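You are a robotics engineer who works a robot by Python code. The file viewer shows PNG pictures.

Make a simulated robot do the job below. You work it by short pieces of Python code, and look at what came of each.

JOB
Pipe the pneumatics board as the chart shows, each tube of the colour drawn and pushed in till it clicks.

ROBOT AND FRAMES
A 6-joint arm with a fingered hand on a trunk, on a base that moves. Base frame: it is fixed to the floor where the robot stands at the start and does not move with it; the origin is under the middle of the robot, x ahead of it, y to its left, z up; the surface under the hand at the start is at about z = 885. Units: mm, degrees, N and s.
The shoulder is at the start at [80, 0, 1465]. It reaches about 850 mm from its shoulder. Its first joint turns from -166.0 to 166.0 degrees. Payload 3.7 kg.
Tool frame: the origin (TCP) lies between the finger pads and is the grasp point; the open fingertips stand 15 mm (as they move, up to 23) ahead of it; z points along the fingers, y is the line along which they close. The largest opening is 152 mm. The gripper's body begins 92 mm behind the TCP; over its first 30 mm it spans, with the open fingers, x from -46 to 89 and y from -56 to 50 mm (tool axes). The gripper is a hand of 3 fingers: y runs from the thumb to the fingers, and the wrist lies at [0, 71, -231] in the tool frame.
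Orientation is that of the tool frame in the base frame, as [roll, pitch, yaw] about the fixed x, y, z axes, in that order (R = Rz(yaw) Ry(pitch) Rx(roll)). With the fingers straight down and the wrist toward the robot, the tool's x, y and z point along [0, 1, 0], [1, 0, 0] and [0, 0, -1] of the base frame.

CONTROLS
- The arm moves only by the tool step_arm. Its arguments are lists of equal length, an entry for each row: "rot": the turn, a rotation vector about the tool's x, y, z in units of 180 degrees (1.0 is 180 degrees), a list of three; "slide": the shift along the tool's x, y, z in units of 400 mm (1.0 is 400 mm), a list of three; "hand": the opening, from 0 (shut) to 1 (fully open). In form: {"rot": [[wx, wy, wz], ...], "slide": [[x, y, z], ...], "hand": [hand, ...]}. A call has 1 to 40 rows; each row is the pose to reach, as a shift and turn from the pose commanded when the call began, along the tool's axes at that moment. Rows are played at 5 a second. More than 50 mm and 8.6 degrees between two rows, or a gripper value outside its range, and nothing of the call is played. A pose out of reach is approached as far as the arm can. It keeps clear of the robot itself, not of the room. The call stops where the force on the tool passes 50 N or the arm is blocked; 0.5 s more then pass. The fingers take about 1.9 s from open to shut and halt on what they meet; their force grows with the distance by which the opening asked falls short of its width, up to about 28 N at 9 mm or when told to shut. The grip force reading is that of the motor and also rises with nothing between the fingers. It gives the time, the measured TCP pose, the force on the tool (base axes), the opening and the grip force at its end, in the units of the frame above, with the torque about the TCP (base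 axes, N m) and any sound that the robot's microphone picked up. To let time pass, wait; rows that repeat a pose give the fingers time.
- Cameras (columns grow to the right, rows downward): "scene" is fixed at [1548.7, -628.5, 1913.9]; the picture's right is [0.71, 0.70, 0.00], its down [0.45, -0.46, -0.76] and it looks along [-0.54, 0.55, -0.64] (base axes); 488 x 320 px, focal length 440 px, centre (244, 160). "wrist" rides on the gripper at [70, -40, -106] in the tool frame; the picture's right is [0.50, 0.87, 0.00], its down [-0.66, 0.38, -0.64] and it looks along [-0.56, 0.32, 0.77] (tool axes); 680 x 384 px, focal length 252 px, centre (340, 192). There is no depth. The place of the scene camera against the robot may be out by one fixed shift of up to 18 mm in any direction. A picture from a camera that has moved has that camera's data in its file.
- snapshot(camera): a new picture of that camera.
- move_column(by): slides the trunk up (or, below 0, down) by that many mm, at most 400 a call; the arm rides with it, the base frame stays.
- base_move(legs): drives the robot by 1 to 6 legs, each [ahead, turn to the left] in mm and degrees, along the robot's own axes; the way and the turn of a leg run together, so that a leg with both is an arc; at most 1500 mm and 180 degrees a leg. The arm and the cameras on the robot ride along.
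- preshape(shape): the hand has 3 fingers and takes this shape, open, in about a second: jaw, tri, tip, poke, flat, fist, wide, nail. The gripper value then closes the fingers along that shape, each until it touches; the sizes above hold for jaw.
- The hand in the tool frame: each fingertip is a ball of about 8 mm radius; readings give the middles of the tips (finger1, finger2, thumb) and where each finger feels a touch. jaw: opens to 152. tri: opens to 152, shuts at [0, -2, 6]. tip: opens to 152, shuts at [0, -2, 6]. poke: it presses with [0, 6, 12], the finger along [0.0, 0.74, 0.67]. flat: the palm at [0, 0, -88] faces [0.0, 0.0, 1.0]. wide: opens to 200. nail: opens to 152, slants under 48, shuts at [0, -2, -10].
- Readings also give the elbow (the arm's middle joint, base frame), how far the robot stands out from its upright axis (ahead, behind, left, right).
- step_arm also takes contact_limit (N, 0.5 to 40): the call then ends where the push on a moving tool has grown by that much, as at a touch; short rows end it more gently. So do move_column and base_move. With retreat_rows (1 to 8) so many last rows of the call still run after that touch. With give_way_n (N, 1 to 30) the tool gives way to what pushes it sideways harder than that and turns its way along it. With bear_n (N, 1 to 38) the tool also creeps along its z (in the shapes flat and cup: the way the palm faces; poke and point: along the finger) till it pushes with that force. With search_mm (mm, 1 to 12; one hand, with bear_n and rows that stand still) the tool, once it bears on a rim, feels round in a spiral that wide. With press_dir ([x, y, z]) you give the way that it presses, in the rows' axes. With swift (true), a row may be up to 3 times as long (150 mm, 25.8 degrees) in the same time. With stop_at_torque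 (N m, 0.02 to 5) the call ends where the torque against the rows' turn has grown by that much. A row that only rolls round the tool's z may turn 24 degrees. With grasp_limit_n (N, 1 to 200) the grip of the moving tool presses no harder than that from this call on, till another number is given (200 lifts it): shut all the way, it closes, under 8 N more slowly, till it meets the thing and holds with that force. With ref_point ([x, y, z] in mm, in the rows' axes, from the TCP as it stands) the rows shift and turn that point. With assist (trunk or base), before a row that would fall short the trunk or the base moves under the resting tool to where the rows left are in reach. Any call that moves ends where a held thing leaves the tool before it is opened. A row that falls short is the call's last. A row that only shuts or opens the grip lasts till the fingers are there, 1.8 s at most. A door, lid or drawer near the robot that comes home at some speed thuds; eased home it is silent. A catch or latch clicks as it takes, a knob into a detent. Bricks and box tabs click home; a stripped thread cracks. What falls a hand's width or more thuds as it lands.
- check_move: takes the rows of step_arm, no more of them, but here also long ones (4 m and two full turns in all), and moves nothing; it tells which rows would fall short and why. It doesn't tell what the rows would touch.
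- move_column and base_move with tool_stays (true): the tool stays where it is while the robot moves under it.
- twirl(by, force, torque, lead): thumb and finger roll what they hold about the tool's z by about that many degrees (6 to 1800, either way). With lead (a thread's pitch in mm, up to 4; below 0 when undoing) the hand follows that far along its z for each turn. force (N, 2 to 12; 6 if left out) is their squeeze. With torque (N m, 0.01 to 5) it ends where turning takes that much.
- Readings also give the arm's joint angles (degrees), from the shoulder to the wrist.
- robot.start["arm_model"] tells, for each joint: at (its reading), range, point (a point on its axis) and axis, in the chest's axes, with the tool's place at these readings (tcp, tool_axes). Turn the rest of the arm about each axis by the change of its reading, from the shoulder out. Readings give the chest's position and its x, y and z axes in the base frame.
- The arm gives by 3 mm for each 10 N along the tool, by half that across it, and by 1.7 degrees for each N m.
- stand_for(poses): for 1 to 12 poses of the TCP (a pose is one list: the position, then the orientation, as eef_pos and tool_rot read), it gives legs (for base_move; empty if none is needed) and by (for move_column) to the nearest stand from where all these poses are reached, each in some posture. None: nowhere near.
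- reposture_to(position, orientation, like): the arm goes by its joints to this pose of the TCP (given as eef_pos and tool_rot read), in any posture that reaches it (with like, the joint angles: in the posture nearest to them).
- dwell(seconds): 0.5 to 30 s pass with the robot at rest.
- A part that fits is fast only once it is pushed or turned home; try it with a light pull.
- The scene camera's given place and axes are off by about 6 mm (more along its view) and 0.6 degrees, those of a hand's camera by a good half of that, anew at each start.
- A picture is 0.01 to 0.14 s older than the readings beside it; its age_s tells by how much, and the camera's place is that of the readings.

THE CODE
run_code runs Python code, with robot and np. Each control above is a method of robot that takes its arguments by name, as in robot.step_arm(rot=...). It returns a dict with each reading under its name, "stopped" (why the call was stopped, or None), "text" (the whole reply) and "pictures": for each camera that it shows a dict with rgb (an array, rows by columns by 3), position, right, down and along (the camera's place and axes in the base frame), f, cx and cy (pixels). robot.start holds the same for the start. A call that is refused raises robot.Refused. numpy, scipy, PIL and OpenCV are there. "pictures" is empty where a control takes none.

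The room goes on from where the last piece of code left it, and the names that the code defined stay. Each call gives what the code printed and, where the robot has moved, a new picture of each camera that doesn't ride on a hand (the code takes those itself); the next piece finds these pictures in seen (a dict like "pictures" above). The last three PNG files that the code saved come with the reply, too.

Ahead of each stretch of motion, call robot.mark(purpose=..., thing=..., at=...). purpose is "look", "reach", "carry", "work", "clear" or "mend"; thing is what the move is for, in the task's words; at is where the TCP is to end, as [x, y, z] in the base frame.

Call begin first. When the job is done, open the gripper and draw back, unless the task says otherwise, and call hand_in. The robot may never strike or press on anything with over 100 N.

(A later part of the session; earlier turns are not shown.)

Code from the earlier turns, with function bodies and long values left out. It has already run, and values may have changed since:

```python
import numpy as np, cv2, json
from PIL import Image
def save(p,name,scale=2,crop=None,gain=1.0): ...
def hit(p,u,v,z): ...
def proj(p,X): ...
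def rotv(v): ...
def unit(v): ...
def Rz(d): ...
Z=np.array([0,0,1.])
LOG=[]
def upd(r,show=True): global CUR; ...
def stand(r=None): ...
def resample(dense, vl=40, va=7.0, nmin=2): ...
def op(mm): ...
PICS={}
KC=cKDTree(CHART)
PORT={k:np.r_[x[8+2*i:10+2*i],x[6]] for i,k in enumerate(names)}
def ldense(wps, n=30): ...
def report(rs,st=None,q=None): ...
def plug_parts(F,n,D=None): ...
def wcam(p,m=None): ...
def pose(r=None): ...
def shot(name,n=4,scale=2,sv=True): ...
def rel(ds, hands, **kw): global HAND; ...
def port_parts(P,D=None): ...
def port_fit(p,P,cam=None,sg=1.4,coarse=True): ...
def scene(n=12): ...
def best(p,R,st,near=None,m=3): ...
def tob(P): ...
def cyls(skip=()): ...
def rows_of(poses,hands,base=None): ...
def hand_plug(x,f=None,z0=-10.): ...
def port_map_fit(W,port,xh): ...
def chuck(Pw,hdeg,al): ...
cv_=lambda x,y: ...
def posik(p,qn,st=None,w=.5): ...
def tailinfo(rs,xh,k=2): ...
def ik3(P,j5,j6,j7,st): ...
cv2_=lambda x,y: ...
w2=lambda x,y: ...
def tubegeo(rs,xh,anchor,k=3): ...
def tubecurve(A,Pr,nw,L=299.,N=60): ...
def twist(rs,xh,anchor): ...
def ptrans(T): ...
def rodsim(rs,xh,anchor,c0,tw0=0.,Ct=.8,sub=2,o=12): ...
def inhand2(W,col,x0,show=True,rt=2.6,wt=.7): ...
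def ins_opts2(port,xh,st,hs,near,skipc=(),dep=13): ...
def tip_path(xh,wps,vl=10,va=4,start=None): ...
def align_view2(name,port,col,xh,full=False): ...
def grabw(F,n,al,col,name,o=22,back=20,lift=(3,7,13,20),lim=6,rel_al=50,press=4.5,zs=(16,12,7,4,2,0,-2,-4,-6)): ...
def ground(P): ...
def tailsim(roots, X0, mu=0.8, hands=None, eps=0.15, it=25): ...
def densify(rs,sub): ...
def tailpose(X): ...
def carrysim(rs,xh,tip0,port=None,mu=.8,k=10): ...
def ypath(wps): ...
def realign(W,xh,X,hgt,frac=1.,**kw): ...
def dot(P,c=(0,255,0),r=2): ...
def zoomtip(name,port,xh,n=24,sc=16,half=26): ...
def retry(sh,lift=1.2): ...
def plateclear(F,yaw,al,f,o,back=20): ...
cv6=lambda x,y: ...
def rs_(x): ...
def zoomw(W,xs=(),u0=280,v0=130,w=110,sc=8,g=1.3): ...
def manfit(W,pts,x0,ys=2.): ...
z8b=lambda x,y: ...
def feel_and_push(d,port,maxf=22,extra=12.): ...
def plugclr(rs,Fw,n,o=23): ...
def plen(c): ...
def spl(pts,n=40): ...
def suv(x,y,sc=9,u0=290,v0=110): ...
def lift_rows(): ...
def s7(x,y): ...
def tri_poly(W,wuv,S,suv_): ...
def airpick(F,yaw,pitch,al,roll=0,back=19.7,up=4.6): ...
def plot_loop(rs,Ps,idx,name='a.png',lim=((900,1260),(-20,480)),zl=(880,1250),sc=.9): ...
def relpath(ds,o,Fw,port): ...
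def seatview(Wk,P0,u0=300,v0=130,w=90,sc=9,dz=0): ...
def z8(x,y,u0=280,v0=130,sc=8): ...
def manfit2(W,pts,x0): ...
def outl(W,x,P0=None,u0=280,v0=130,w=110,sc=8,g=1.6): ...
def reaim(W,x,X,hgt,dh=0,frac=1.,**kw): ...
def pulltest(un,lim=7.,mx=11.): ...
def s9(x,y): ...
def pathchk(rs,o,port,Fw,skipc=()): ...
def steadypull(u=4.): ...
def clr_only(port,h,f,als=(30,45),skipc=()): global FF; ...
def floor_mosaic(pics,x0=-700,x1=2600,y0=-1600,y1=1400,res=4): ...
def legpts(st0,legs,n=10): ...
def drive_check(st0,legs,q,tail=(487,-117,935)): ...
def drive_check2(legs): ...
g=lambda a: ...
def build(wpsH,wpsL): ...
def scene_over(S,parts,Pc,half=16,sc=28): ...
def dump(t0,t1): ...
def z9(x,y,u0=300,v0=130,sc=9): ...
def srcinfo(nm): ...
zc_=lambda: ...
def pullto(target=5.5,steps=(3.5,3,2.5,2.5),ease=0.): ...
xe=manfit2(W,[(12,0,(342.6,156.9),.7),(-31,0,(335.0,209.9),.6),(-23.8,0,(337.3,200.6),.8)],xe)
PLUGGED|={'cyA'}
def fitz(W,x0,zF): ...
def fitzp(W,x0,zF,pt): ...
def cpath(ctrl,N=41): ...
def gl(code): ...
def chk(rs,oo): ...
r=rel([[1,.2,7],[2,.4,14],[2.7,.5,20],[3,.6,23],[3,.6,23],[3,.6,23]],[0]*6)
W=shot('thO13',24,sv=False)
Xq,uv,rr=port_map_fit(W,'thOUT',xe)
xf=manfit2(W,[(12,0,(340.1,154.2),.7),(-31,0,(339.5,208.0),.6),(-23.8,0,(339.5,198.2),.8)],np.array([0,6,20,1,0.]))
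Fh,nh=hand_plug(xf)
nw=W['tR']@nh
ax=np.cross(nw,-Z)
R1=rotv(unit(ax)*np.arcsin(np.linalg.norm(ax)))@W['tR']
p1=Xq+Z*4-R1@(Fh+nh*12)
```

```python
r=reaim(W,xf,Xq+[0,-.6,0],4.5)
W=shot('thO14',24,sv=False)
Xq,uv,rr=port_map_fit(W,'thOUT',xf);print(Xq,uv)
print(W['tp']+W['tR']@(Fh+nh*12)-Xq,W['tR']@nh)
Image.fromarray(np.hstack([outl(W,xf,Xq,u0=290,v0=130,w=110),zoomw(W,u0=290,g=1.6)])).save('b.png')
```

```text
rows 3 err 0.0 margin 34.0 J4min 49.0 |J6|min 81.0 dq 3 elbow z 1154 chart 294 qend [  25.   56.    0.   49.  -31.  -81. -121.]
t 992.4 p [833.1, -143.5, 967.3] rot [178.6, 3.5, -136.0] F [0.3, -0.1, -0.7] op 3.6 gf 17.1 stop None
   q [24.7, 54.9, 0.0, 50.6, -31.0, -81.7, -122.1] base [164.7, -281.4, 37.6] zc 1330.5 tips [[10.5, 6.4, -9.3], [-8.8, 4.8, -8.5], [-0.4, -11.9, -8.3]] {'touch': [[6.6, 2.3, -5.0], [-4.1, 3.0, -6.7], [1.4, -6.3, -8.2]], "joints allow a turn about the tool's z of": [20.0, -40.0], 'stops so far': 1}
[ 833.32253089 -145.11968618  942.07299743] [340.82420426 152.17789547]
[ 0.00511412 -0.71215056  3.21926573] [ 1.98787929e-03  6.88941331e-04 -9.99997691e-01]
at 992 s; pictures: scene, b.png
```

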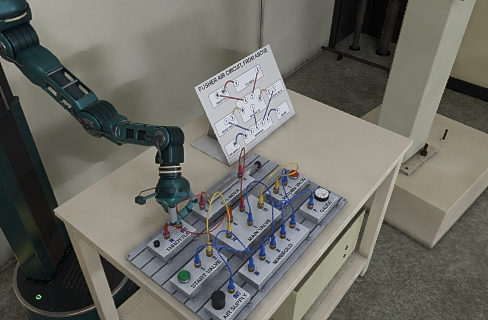

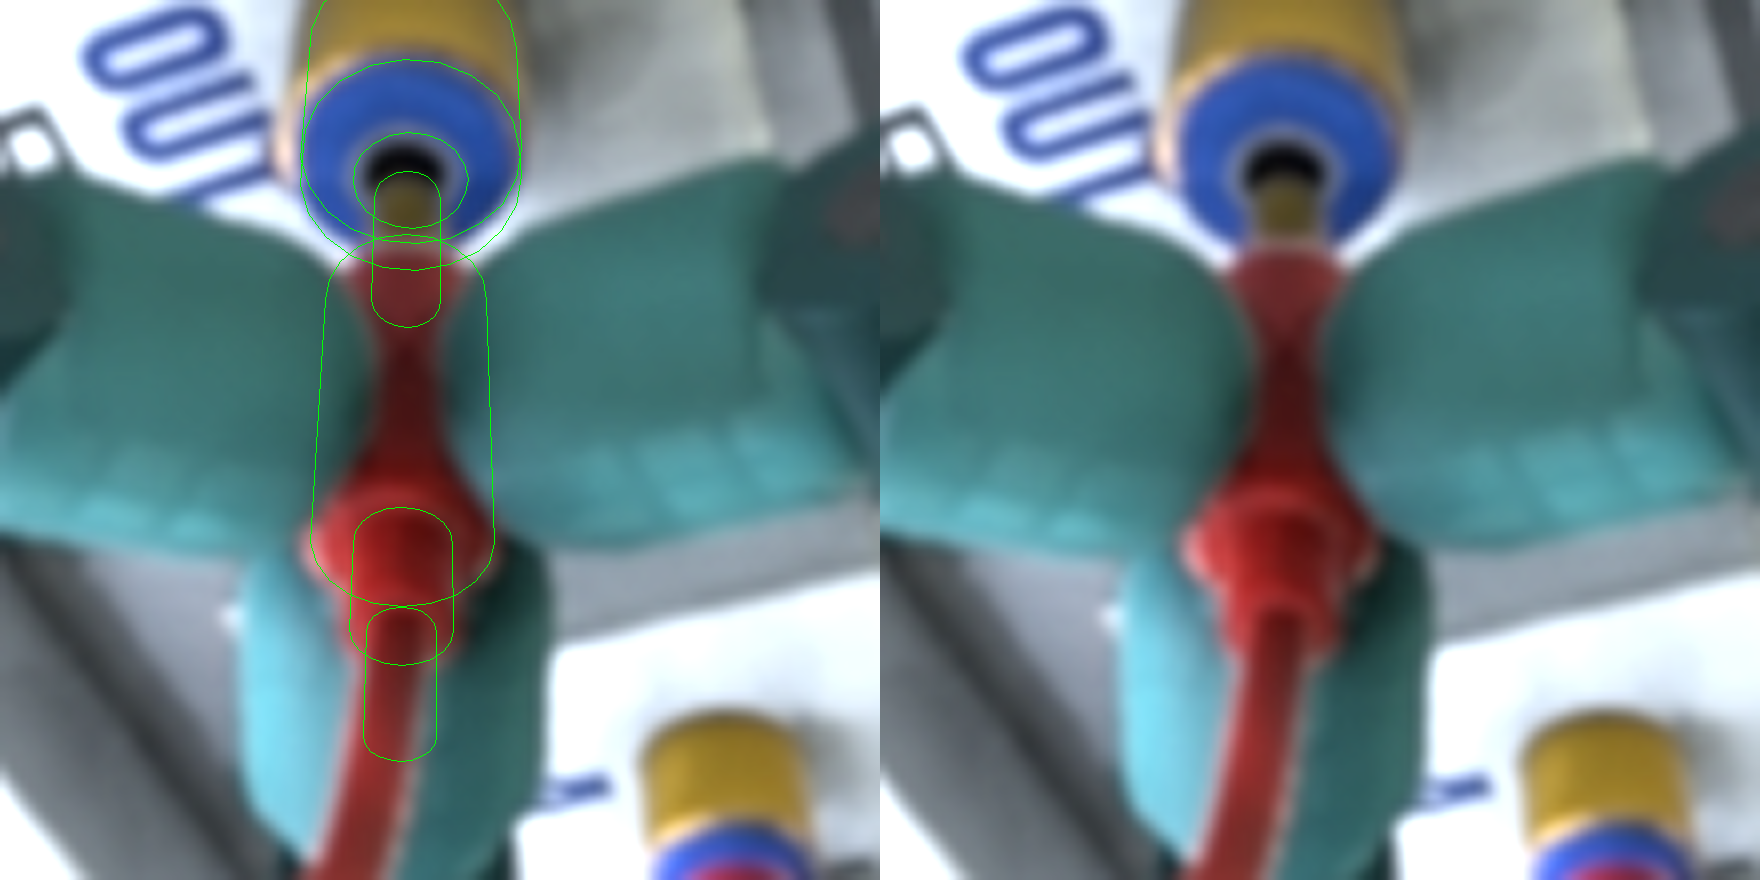

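```python
d=np.array([.45,0,3.2])
robot.mark(purpose='mend',thing='red tube end pressed into the throttle OUT port again',at=[833,-144,951])
zA=zc_()-d[2]
zs=[1,3,5,7,9,11,12.5]
r=rel([[-d[0],-d[1],-z] for z in zs],[0]*len(zs),contact_limit=5.5,grasp_limit_n=24)
print('depth',zA-zc_(),r['moment'])
W=shot('thO15',12,sv=False)
Xq,uv,rr=port_map_fit(W,'thOUT',xf)
Image.fromarray(np.hstack([seatview(W,Xq,dz=6),zoomw(W,u0=300,w=90,sc=9)])).save('b.png')
```

```text
t 994.0 p [832.6, -144.1, 958.4] rot [178.8, 3.8, -136.0] F [0.5, -0.2, 3.6] op 4.1 gf 23.8 stop None
   q [24.7, 54.4, 0.0, 49.5, -31.3, -80.1, -121.2] base [164.7, -281.4, 37.6] zc 1330.5 tips [[10.5, 6.4, -9.3], [-8.8, 4.8, -8.5], [0.4, -11.4, -9.2]] {'touch': [[5.8, 2.9, -4.0], [-3.5, 3.3, -5.4], [0.8, -7.4, -6.3]], "joints allow a turn about the tool's z of": [20.0, -40.0], 'stops so far': 1}
depth 5.797872224434968 [-0.02, -0.01, -0.01]
at 994 s; pictures: scene, b.png
```

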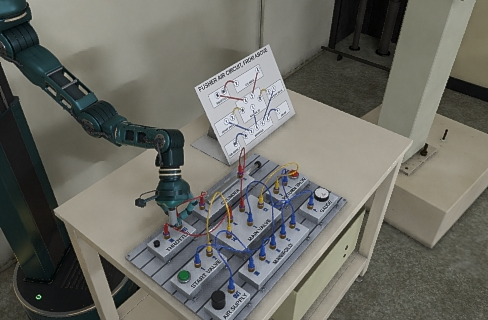

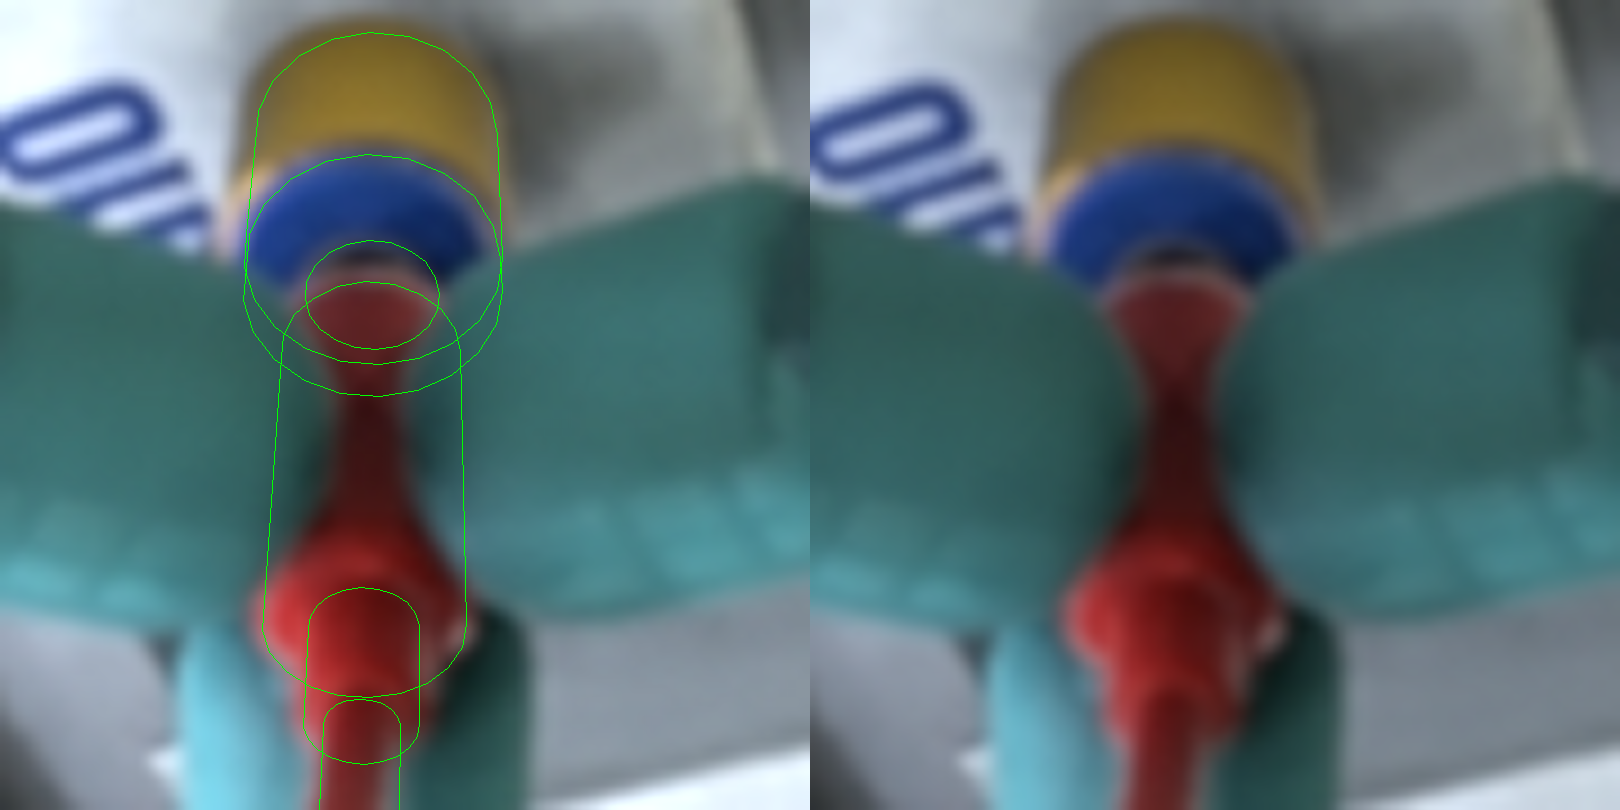

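```python
robot.mark(purpose='work',thing='red tube end into the throttle OUT port',at=[833,-144,950])
zA=pose()[0][2]
zs=list(np.arange(2.3,23.1,2.3))+[23,23,23]
r=rel([[-2.5*z/23,-.6*z/23,-z] for z in zs],[0]*len(zs),contact_limit=26)
print(r.get('heard'),r['moment'],r.get('mean force'),zA-pose()[0][2])
W=shot('thO16',12,sv=False)
Xq,uv,rr=port_map_fit(W,'thOUT',xf)
Image.fromarray(np.hstack([seatview(W,Xq,dz=0),zoomw(W,u0=300,w=90,sc=9)])).save('b.png')
```

```text
t 996.8 p [833.5, -143.8, 951.1] rot [179.7, 4.4, -136.0] F [1.6, 0.6, 25.2] op 6.7 gf 24.1 stop None
   q [24.6, 53.9, 0.0, 48.0, -31.8, -77.8, -119.6] base [164.7, -281.4, 37.6] zc 1330.6 tips [[10.9, 5.7, -10.2], [-9.3, 4.7, -9.2], [0.2, -12.1, -9.7]] {'mean force': [0.85, 0.34, 25.13], 'touch': [[6.1, 3.1, -3.5], [-3.5, 2.6, -5.9], [0.4, -6.7, -6.3]], "joints allow a turn about the tool's z of": [20.0, -40.0], 'heard': 'snap', 'stops so far': 1}
snap [-0.05, 0.03, 0.01] [0.85, 0.34, 25.13] 8.139522969385553
at 997 s; pictures: scene, b.png
```

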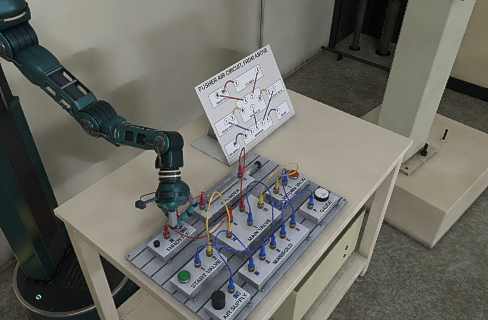

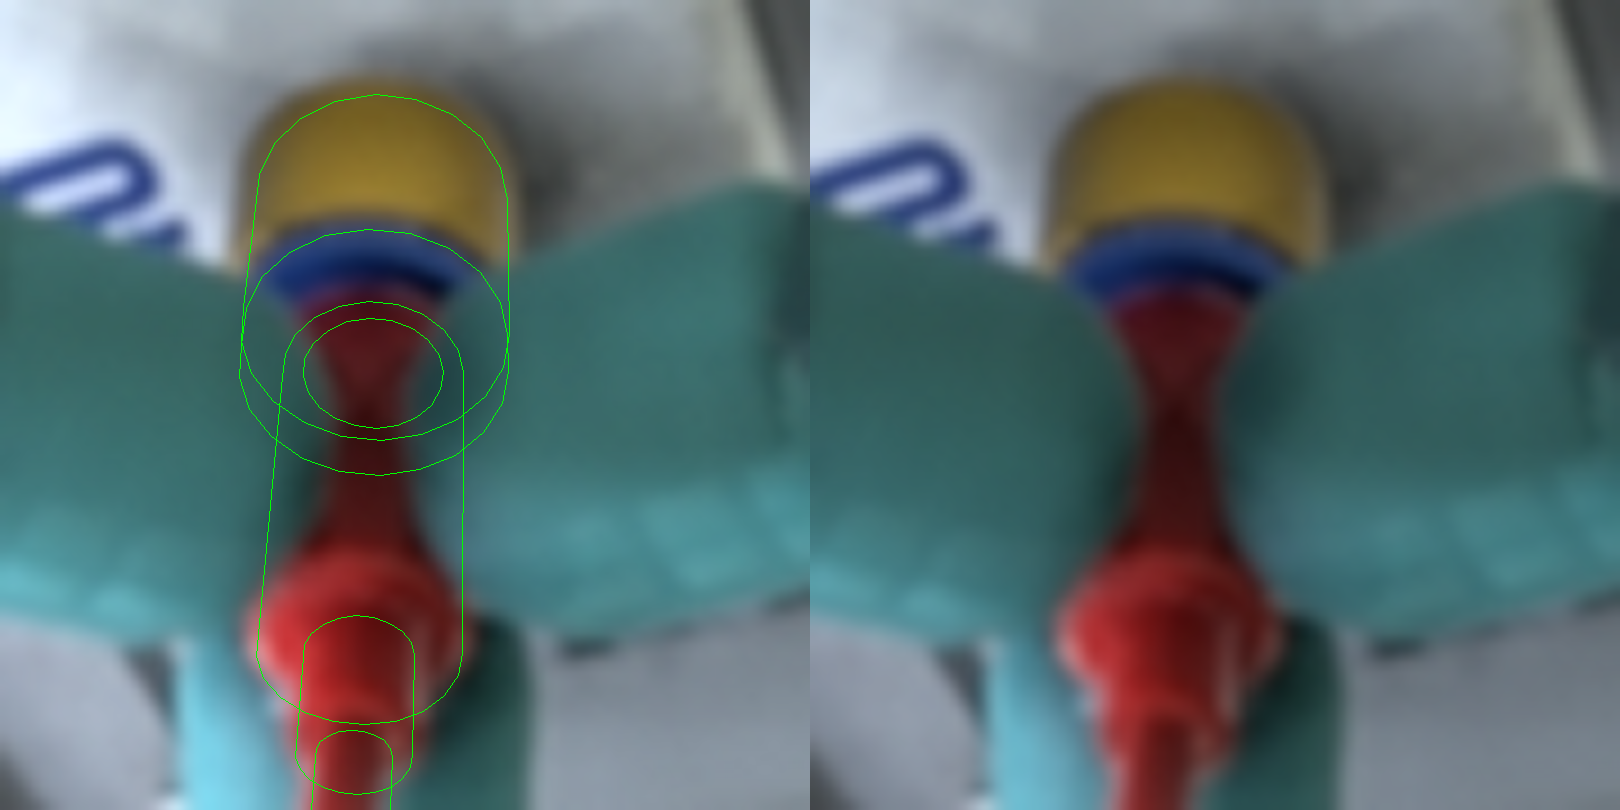

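```python
robot.mark(purpose='work',thing='light test pull on the red tube in the throttle OUT port',at=[833,-144,954])
z0=pose()[0][2]
r=rel([[.7,.2,7],[1.4,.4,14],[2,.5,20],[2.3,.6,23],[2.3,.6,23],[2.3,.6,23]],[0]*6);print(r.get('mean force'),pose()[0][2]-z0)
if r['mean force'][2]>-5.5: res_=pullto(5.5,(2.5,2))
W=shot('thO17',12,sv=False)
Xq,uv,rr=port_map_fit(W,'thOUT',xf)
Image.fromarray(np.hstack([seatview(W,Xq,dz=0),zoomw(W,u0=300,w=90,sc=9)])).save('b.png')
```

```text
t 998.4 p [833.6, -144.5, 952.3] rot [178.7, 3.4, -136.0] F [-1.9, -0.4, -7.1] op 3.2 gf 24.1 stop None
   q [24.7, 54.2, 0.0, 48.7, -31.3, -79.6, -120.8] base [164.7, -281.4, 37.6] zc 1330.3 tips [[11.6, 6.2, -8.2], [-9.0, 5.2, -8.5], [-0.2, -11.4, -9.3]] {'mean force': [-0.69, -0.11, -6.37], 'touch': [[6.1, 2.8, -4.0], [-4.6, 3.3, -6.6], [1.2, -6.3, -7.5]], "joints allow a turn about the tool's z of": [20.0, -40.0], 'stops so far': 1}
[-0.69, -0.11, -6.37] 2.3749733939106363
at 998 s; pictures: scene, b.png
```

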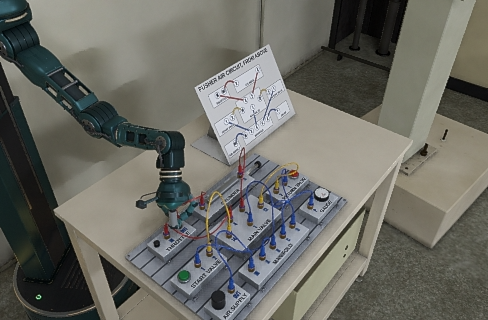

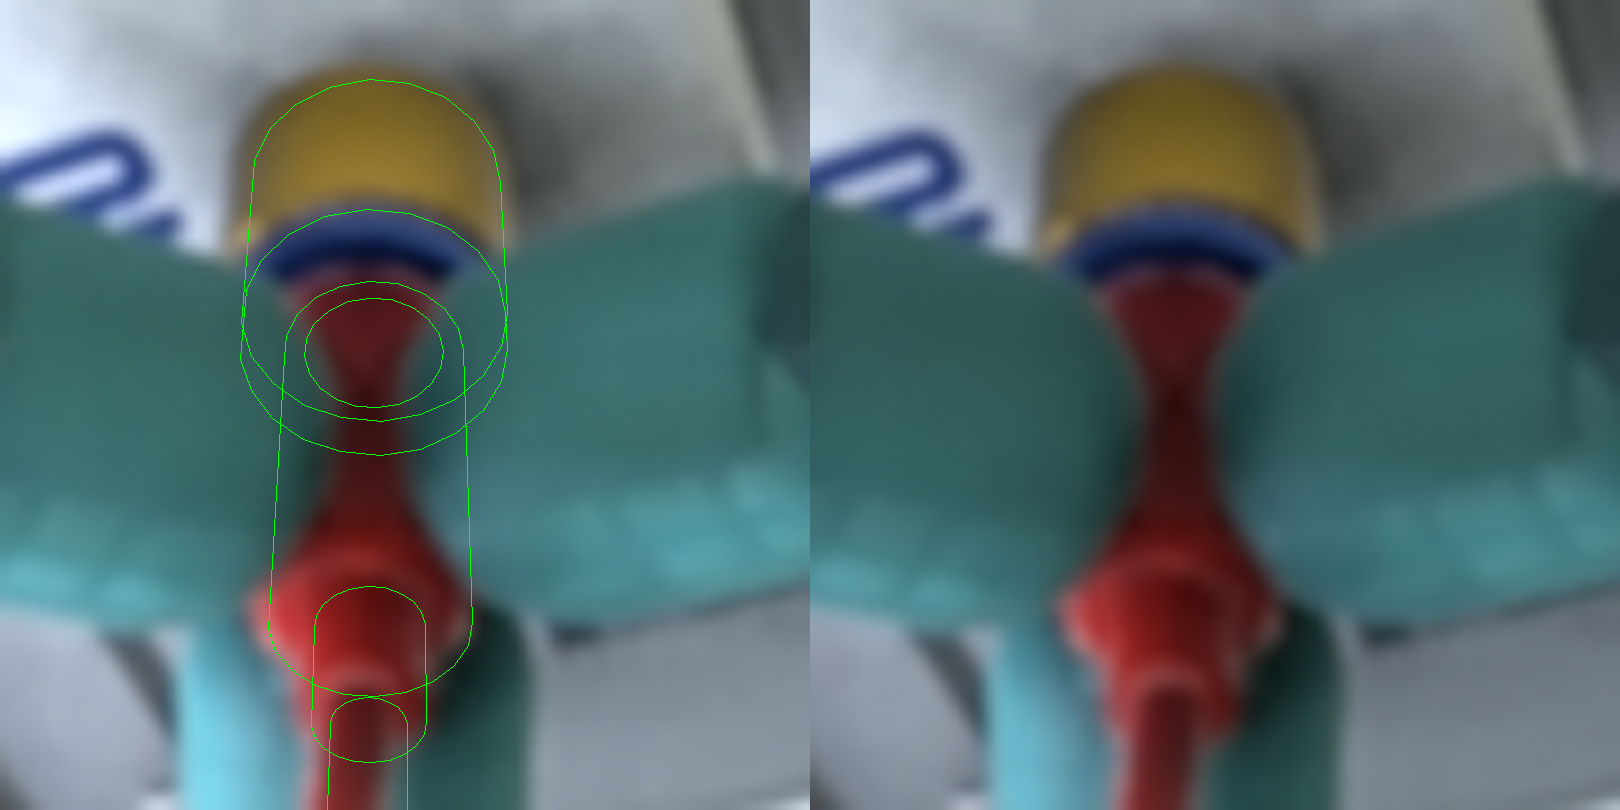

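```python
PLUGGED|={'thOUT'}
Fw=np.array([833.6,-144.8,942.3]);C=cyls(skip=('thOUT',));Cp=np.array([[*tob(Fw),8.5,942.5]])
p,R=pose()
for hd in (172,180,188,195):
    e=Rz(hd)@[1,0,0]
    ds=[np.array([0,0,-3.]),e*2+[0,0,2],e*6+[0,0,8],e*13+[0,0,14],e*22+[0,0,20],e*33+[0,0,26],e*48+[0,0,33],e*70+[0,0,44],e*100+[0,0,62]]
    print(hd,end=' ');chk([(p+x_,R) for x_ in ds],[24]*len(ds))
S=scene(24);crop=S['rgb'][150:260,130:260]
Image.fromarray(np.clip(cv2.resize(crop.astype(np.float32),None,fx=9,fy=9,interpolation=cv2.INTER_CUBIC)*1.3,0,255).astype(np.uint8)).save('a.png')
save(W,'b.png',2)
```

```text
172 [(24, 15, 2, 11, 6.4), (24, 13, 2, 15, 6.2), (24, 13, 2, 20, 3.7), (24, 11, 2, 25, 2.8), (24, 13, 2, 31, 4.4), (24, 19, 2, 38, 10.9), (24, 31, 2, 49, 21.3), (24, 53, 2, 68, 39.7), (24, 86, 2, 97, 71.5)]
180 [(24, 15, 2, 11, 6.4), (24, 13, 2, 15, 6.1), (24, 12, 2, 20, 4.3), (24, 10, 2, 25, 4.3), (24, 11, 2, 31, 7.1), (24, 16, 2, 39, 14.2), (24, 28, 2, 51, 25.5), (24, 50, 2, 71, 44.9), (24, 84, 2, 101, 76.3)]
188 [(24, 15, 2, 11, 6.4), (24, 13, 2, 15, 5.8), (24, 12, 2, 20, 5.1), (24, 9, 2, 26, 5.9), (24, 8, 2, 32, 9.8), (24, 14, 2, 40, 17.1), (24, 25, 2, 52, 29.8), (24, 47, 2, 73, 50.4), (24, 81, 2, 104, 81.4)]
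195 [(24, 15, 2, 11, 6.4), (24, 13, 2, 16, 5.6), (24, 11, 2, 20, 4.7), (24, 8, 2, 26, 6.5), (24, 7, 2, 33, 10.4), (24, 12, 2, 41, 18.2), (24, 23, 2, 53, 32.0), (24, 45, 2, 75, 53.5), (24, 79, 2, 106, 85.6)]
at 998 s; pictures: a.png, b.png
```

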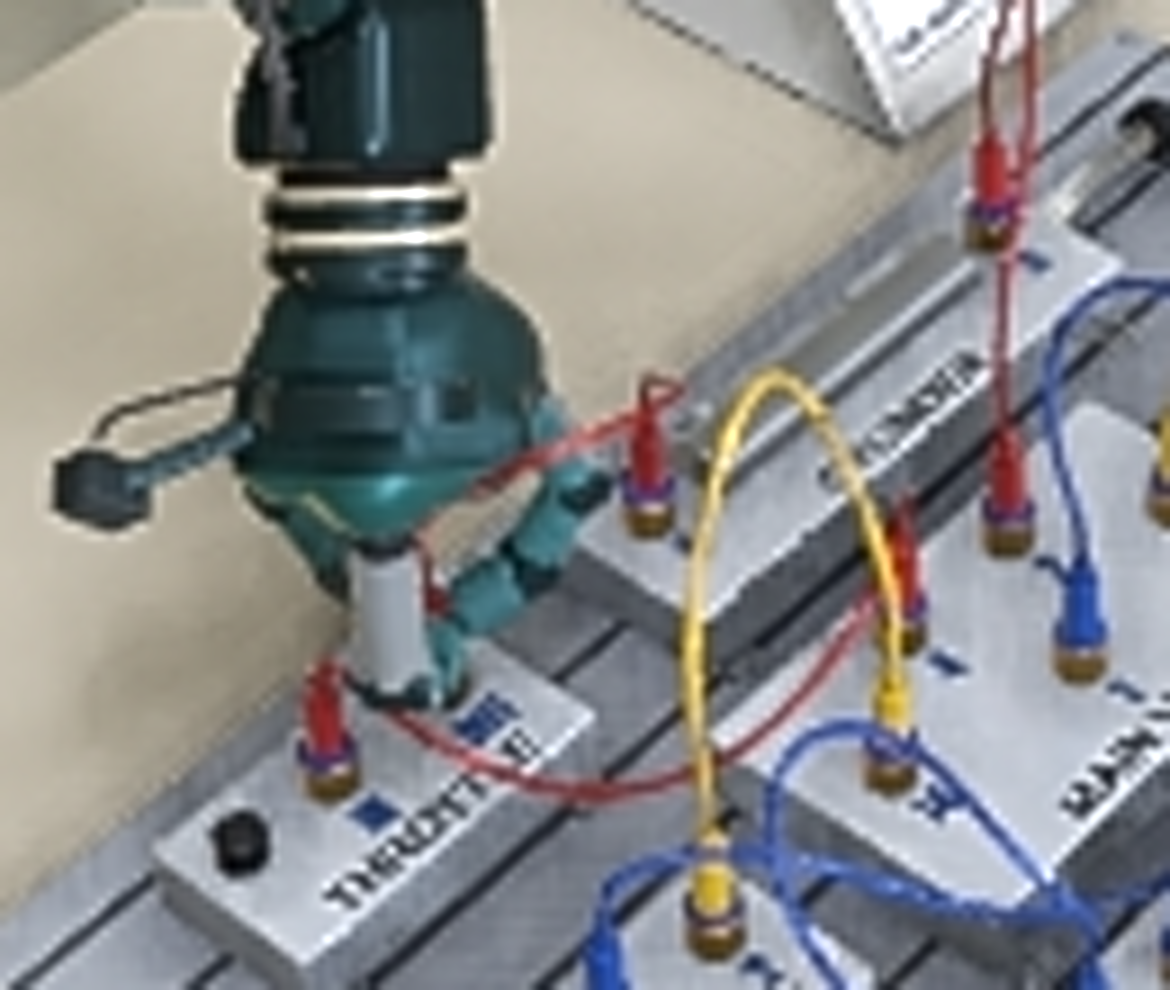

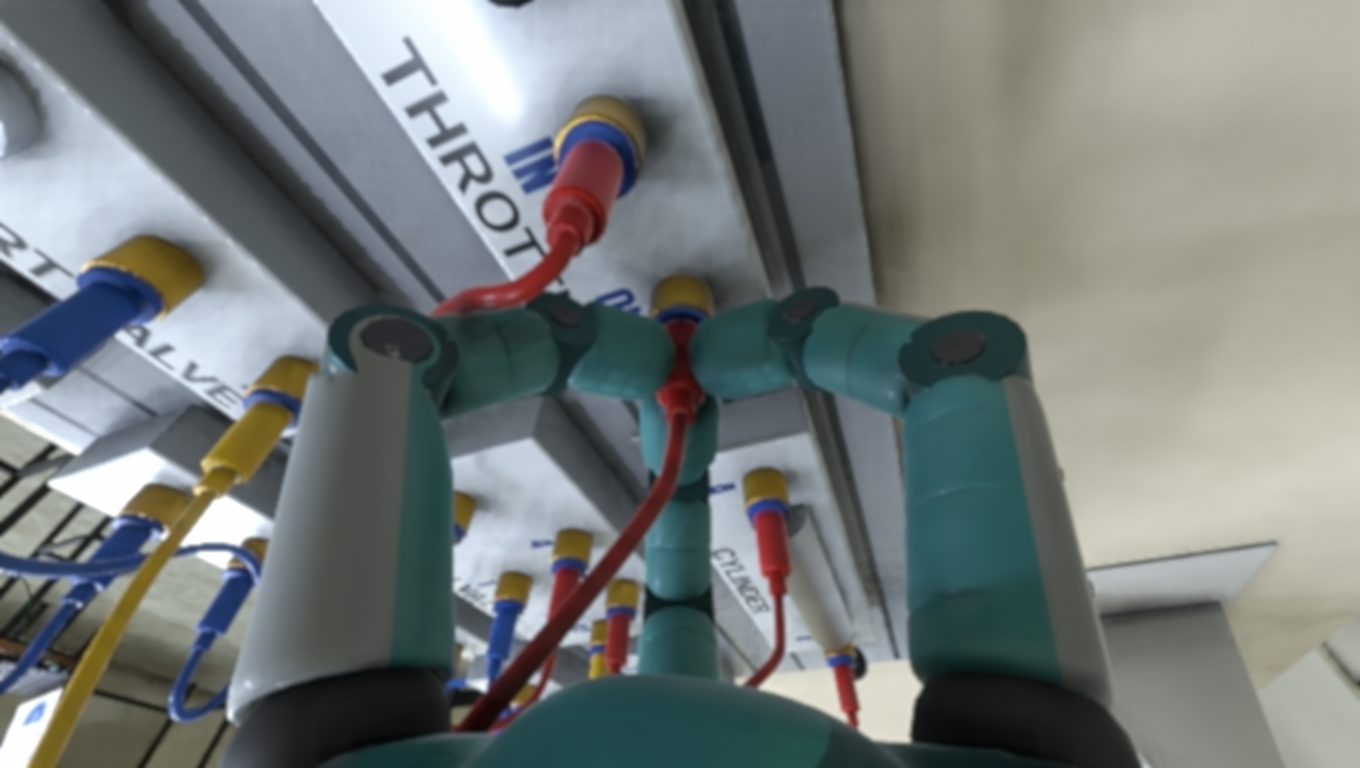

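```python
e=Rz(186)@[1,0,0];p,R=pose()
ds=[np.array([0,0,-3.]),np.array([0,0,-4.]),np.array([0,0,-4.]),e*2+[0,0,0],e*6+[0,0,6],e*13+[0,0,12],e*22+[0,0,18],e*33+[0,0,24],e*48+[0,0,31],e*70+[0,0,42]]
oo=[10,20,24,24,24,24,24,24,24,26]
rs=[(p+x_,R) for x_ in ds]
pe,Re=chuck([650,-120,1090],-5,24)
tail_=resample(ldense([rs[-1],(pe,Re)]),30,6);rs+=tail_;oo+=list(np.linspace(34,110,len(tail_)))
chk(rs[3:],[int(o_) for o_ in oo[3:]]);assert report(rs)
robot.mark(purpose='clear',thing='red tube end in the throttle OUT port',at=pe.tolist())
r=upd(robot.step_arm(**rows_of(rs,[op(o_) for o_ in oo],(p,R))));HAND=op(oo[-1])
W=shot('final1',16)
S=scene(30);crop=S['rgb'][120:320,120:360]
Image.fromarray(np.clip(cv2.resize(crop.astype(np.float32),None,fx=6.5,fy=6.5,interpolation=cv2.INTER_CUBIC)*1.25,0,255).astype(np.uint8)).save('a.png')
```

```text
[(24, 13, 2, 14, 5.9), (24, 11, 2, 18, 4.7), (24, 8, 2, 24, 4.6), (24, 8, 2, 30, 9.0), (24, 13, 2, 38, 16.4), (24, 25, 2, 50, 28.3), (26, 47, 2, 70, 48.3), (34, 62, 2, 78, 58.8), (46, 89, 0, 98, 78.8), (59, 113, 0, 123, 102.1), (72, 134, 18, 145, 127.8), (84, 155, 18, 157, 155.2), (97, 164, 9, 164, 175.0), (110, 165, 9, 165, 183.4)]
rows 17 err 8.7 margin 0.0 J4min 45.0 |J6|min 78.0 dq 10 elbow z 1061 chart 206 qend [   6.   32.    0.  123.  -65. -115. -127.]
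Traceback (most recent call last):
  File "code585", line 7, in <module>
    chk(rs[3:],[int(o_) for o_ in oo[3:]]);assert report(rs)
                                                  ~~~~~~^^^^
AssertionError
at 998 s; pictures: none, as the robot has not moved
```

```python
rs=[(p+x_,R) for x_ in ds];oo=[10,20,24,24,24,24,24,24,24,26]
pe,Re=chuck([660,-135,1060],4,32)
tail_=resample(ldense([rs[-1],(pe,Re)]),26,5.5);rs+=tail_;oo+=list(np.linspace(34,105,len(tail_)))
chk(rs[3:],[int(o_) for o_ in oo[3:]]);assert report(rs)
robot.mark(purpose='clear',thing='red tube end in the throttle OUT port',at=pe.tolist())
r=upd(robot.step_arm(**rows_of(rs,[op(o_) for o_ in oo],(p,R))));HAND=op(oo[-1])
W=shot('final1',16)
S=scene(30);crop=S['rgb'][120:320,120:360]
Image.fromarray(np.clip(cv2.resize(crop.astype(np.float32),None,fx=6.5,fy=6.5,interpolation=cv2.INTER_CUBIC)*1.25,0,255).astype(np.uint8)).save('a.png')
```

```text
[(24, 13, 2, 14, 5.9), (24, 11, 2, 18, 4.7), (24, 8, 2, 24, 4.6), (24, 8, 2, 30, 9.0), (24, 13, 2, 38, 16.4), (24, 25, 2, 50, 28.3), (26, 47, 2, 70, 48.3), (34, 57, 2, 74, 55.8), (44, 77, 1, 87, 70.0), (54, 92, 0, 102, 84.8), (64, 109, 0, 119, 101.8), (74, 124, 9, 124, 119.7), (84, 128, 9, 128, 138.6), (94, 130, 9, 130, 152.1), (105, 129, 9, 129, 157.8)]
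rows 18 err 0.0 margin 12.0 J4min 45.0 |J6|min 78.0 dq 10 elbow z 1024 chart 223 qend [  10.   21.    0.  129.  -54. -103. -121.]
t 1002.9 p [660.5, -135.0, 1060.7] rot [-162.7, 27.5, -141.9] F [-0.5, 0.3, 0.8] op 96.5 gf 0.2 stop None
   q [9.5, 20.9, 0.0, 130.5, -53.8, -103.5, -122.2] base [164.7, -281.4, 37.6] zc 1330.7 tips [[49.1, 27.6, 6.6], [-49.0, 28.5, 7.8], [0.4, -57.5, 6.3]] {"joints allow a turn about the tool's z of": [20.0, -60.0], 'stops so far': 1}
at 1003 s; pictures: scene, final1.png, a.png
```

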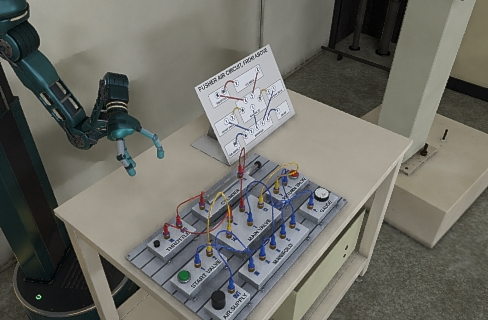

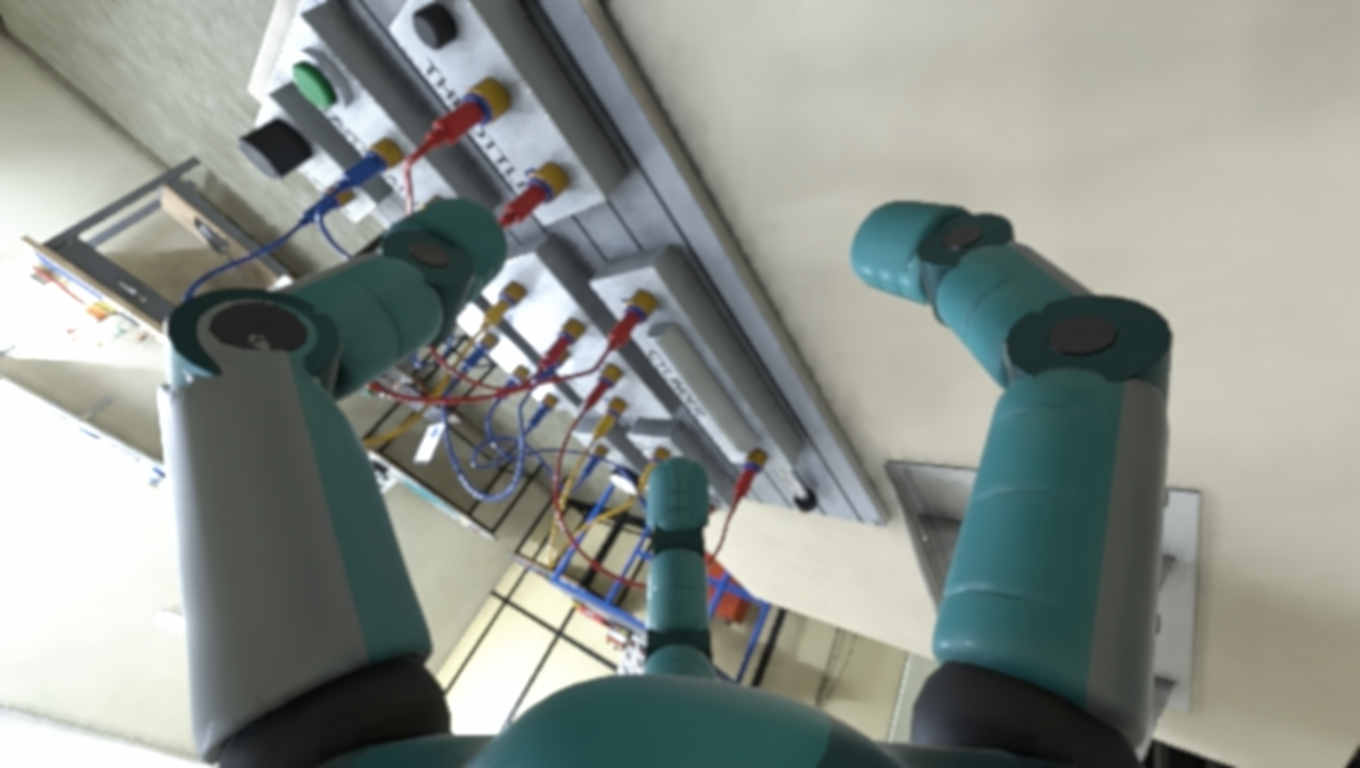

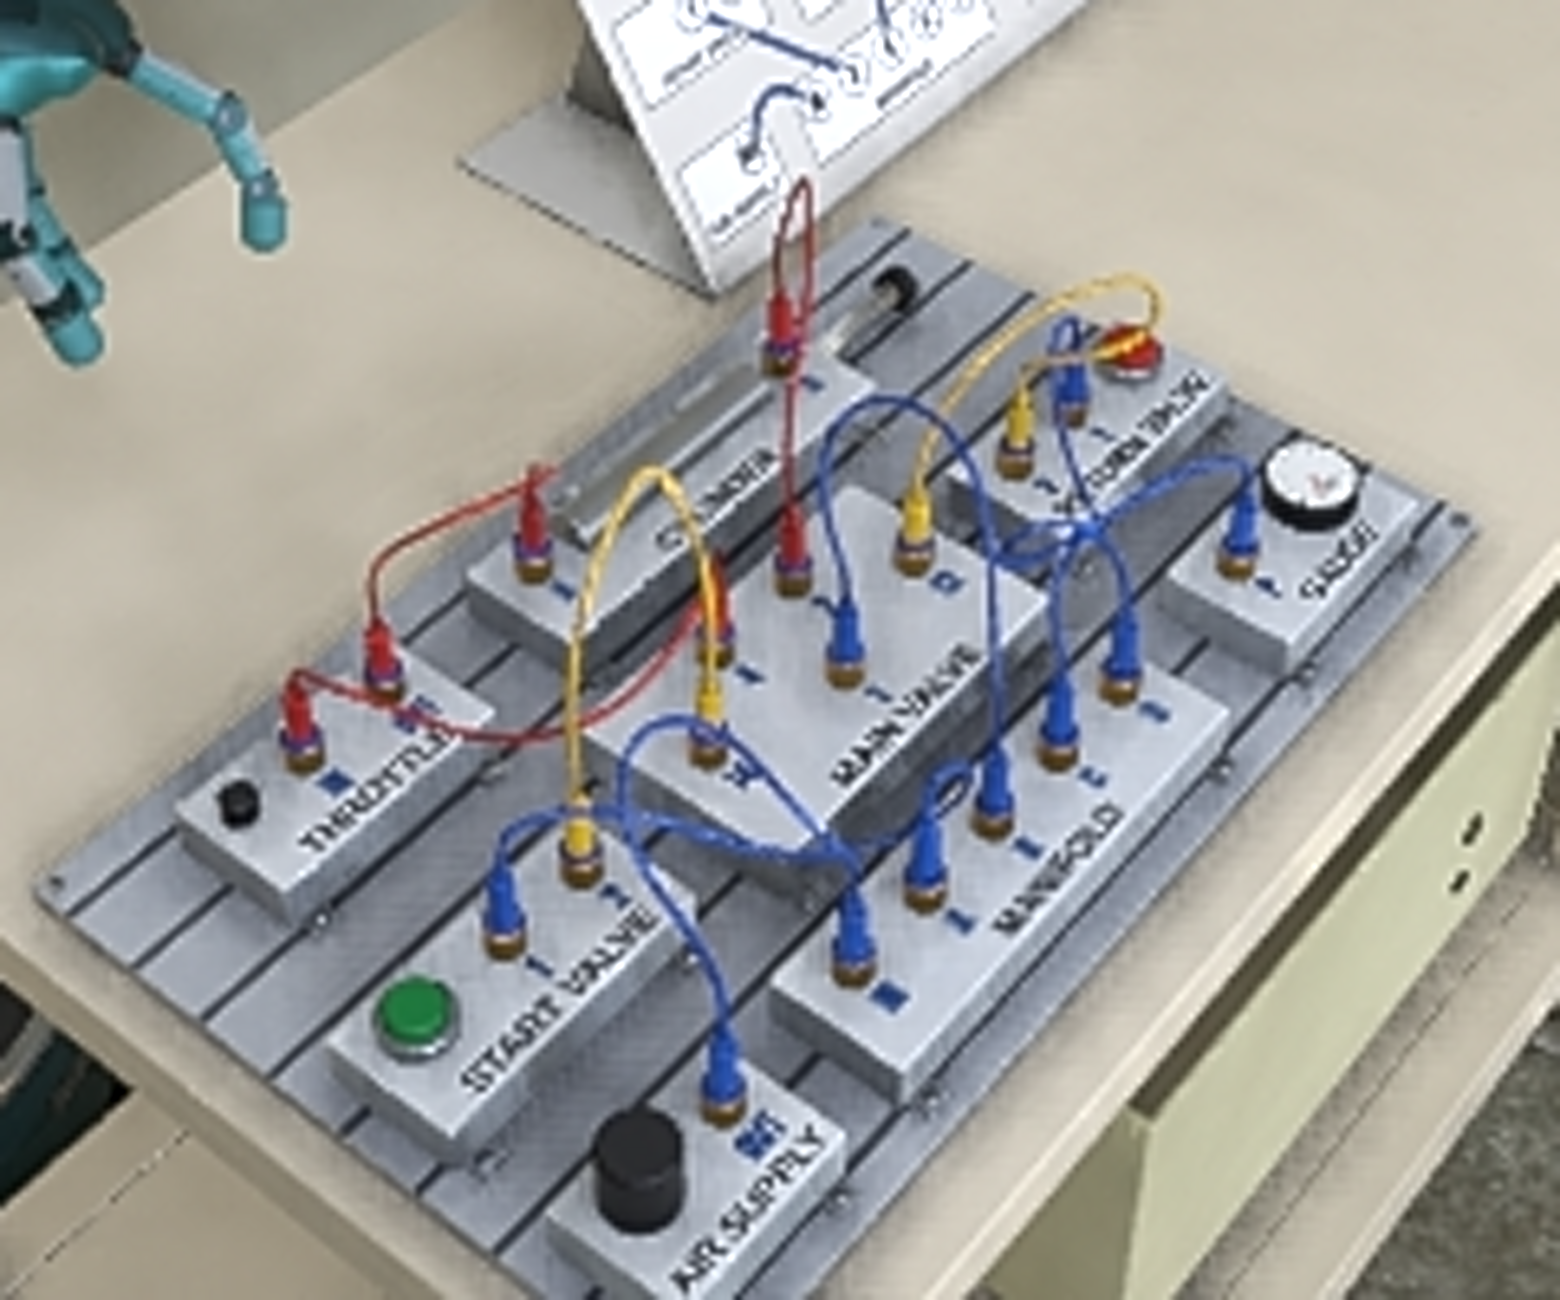

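```python
S=scene(60)
crop=S['rgb'][38:170,188:302]
Image.fromarray(np.clip(cv2.resize(crop.astype(np.float32),None,fx=9,fy=9,interpolation=cv2.INTER_LANCZOS4),0,255).astype(np.uint8)).save('a.png')
tiles=[]
for k_,P_ in PORT.items():
    u,v=proj(S,P_+[0,0,10]);u0,v0=int(u)-7,int(v)-10;sc=14
    raw=np.clip(cv2.resize(S['rgb'][v0:v0+20,u0:u0+15].astype(np.float32),None,fx=sc,fy=sc,interpolation=cv2.INTER_CUBIC)*1.3,0,255).astype(np.uint8).copy()
    for Q in list(port_parts(P_))[:2]+list(plug_parts(P_,-Z))[1:3]:
        uv=np.array([proj(S,x_) for x_ in Q]);cv2.polylines(raw,[cv2.convexHull(((uv-[u0,v0]+.5)*sc).astype(np.int32))],True,(0,255,0),1)
    cv2.putText(raw,k_,(3,16),0,.55,(255,255,255),2);tiles.append(raw)
print(len(tiles),sorted(PLUGGED)==sorted(PORT))
tiles+=[np.zeros_like(tiles[0])]*(21-len(tiles))
Image.fromarray(np.vstack([np.hstack(tiles[i:i+7]) for i in range(0,21,7)])).save('b.png')
# sharpest earlier hand-camera view of the chart
cc=KC.data.mean(0);best_=[]
for k_,P_ in PICS.items():
    if 'tp' not in P_: continue
    c_=wcam(P_);dv=cc-c_['position']
    if dv@c_['along']<50: continue
    uv=np.array([proj(c_,x_) for x_ in KC.data[::7]])
    ins=((uv[:,0]>0)&(uv[:,0]<680)&(uv[:,1]>0)&(uv[:,1]<384)).mean()
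    if ins>.8 and dv[0]<0: best_.append((round(cv2.contourArea(cv2.convexHull(uv.astype(np.float32)))),k_))
print(sorted(best_)[::-1][:10])
```

```text
20 True
[(32286, 'w88'), (31952, 'w84'), (31952, 'w83'), (31644, 'w82'), (31607, 'w87'), (31372, 'w89'), (31310, 'w86'), (31310, 'w85'), (21481, 'w45'), (20204, 'w114')]
at 1003 s; pictures: a.png, b.png
```

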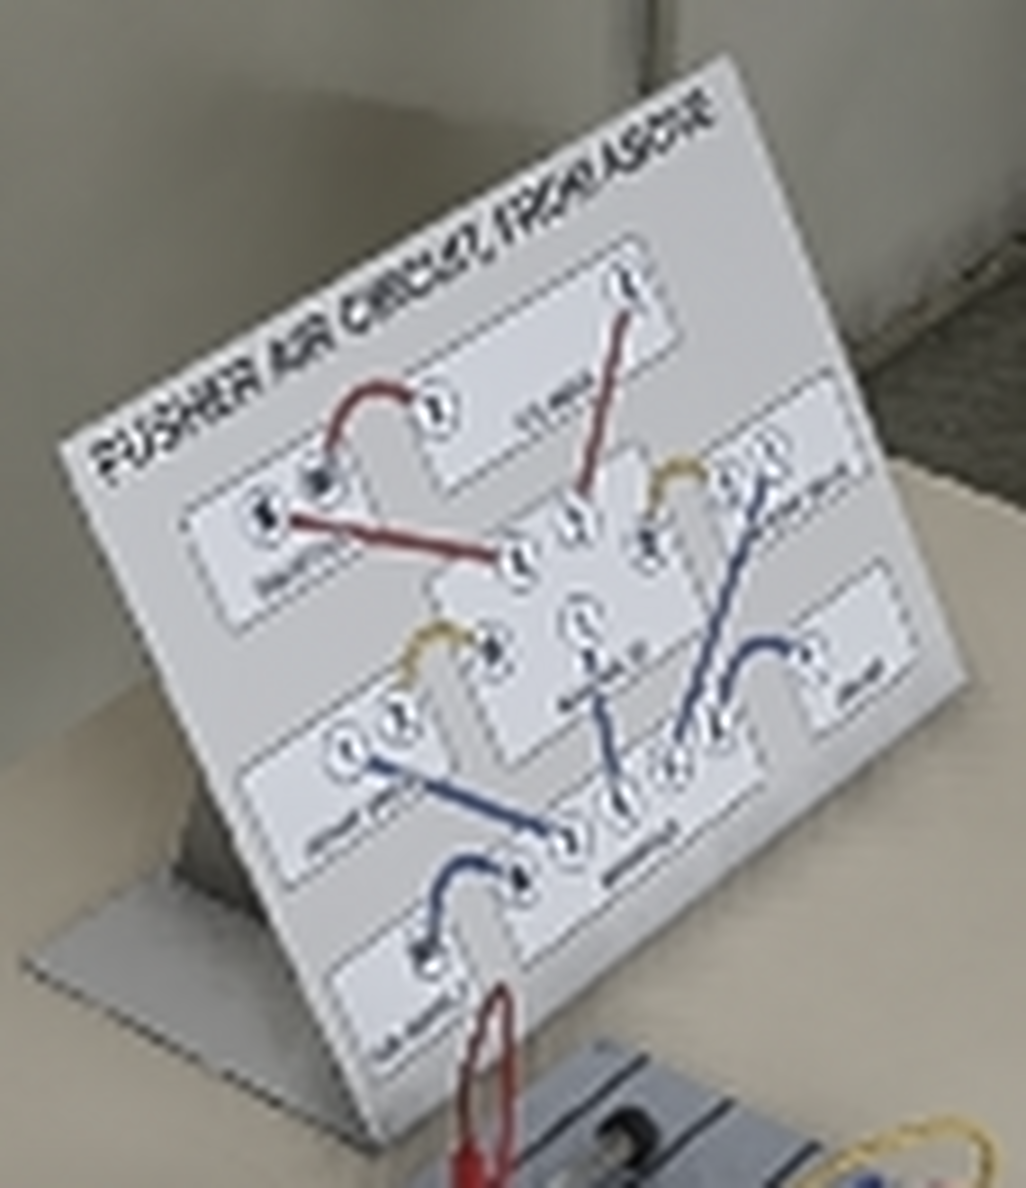

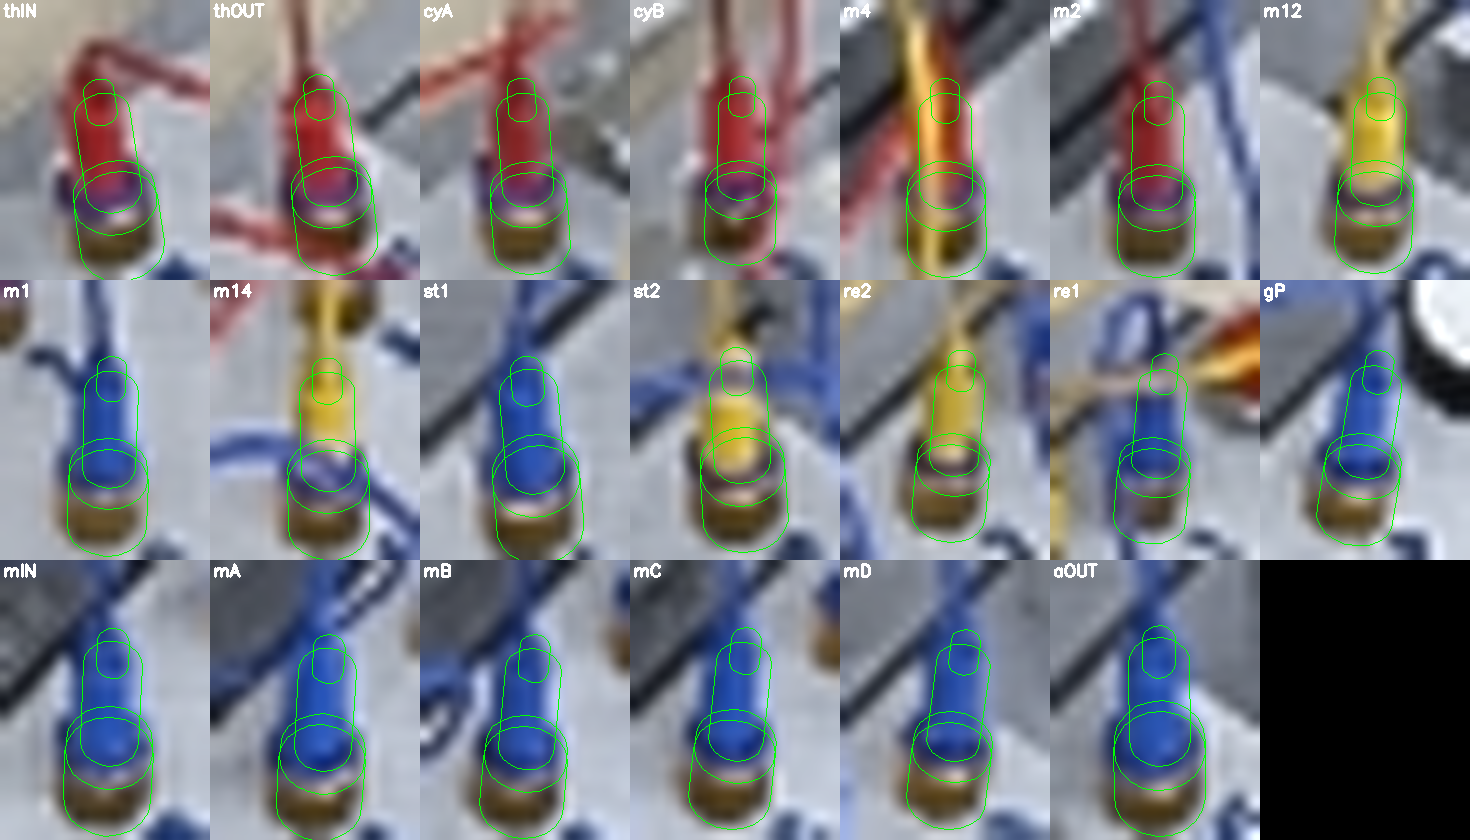

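```python
W=shot('final2',40,sv=False);cam=wcam(W);tiles=[]
for k_ in ('thIN','thOUT','cyA','m4','m14','st1','m2','cyB'):
    P_=PORT[k_]
    try: Xk=port_fit(W,P_,cam,sg=1.55)[0];uvk=proj(cam,Xk);Xk=hit(cam,*uvk,942.3)
    except Exception as ex: Xk=P_
    if np.linalg.norm(Xk-P_)>8: Xk=P_
    u,v=proj(cam,P_+[0,0,8]);u0,v0=int(u)-32,int(v)-32;sc=7
    raw=np.clip(cv2.resize(W['rgb'][v0:v0+64,u0:u0+64].astype(np.float32),None,fx=sc,fy=sc,interpolation=cv2.INTER_CUBIC)*1.35,0,255).astype(np.uint8).copy()
    for Q in list(port_parts(Xk))[:1]+list(plug_parts(Xk,-Z))[1:3]:
        uv=np.array([proj(cam,x_) for x_ in Q]);cv2.polylines(raw,[cv2.convexHull(((uv-[u0,v0]+.5)*sc).astype(np.int32))],True,(0,255,0),1)
    cv2.putText(raw,k_,(3,18),0,.7,(255,255,0),2);tiles.append(raw)
Image.fromarray(np.vstack([np.hstack(tiles[:4]),np.hstack(tiles[4:])])).save('a.png')
print([(r_['clock'],r_['heard']) for r_ in LOG if r_.get('heard') and r_['heard']!='snap'])
print(max(np.linalg.norm(r_['ft_force']) for r_ in LOG if 'ft_force' in r_))
```

```text
[(42.3, 'thud'), (793.8, 'pop'), (906.8, 'pop'), (930.2, 'pop'), (991.4, 'pop')]
25.257870060636545
at 1003 s; pictures: a.png
```

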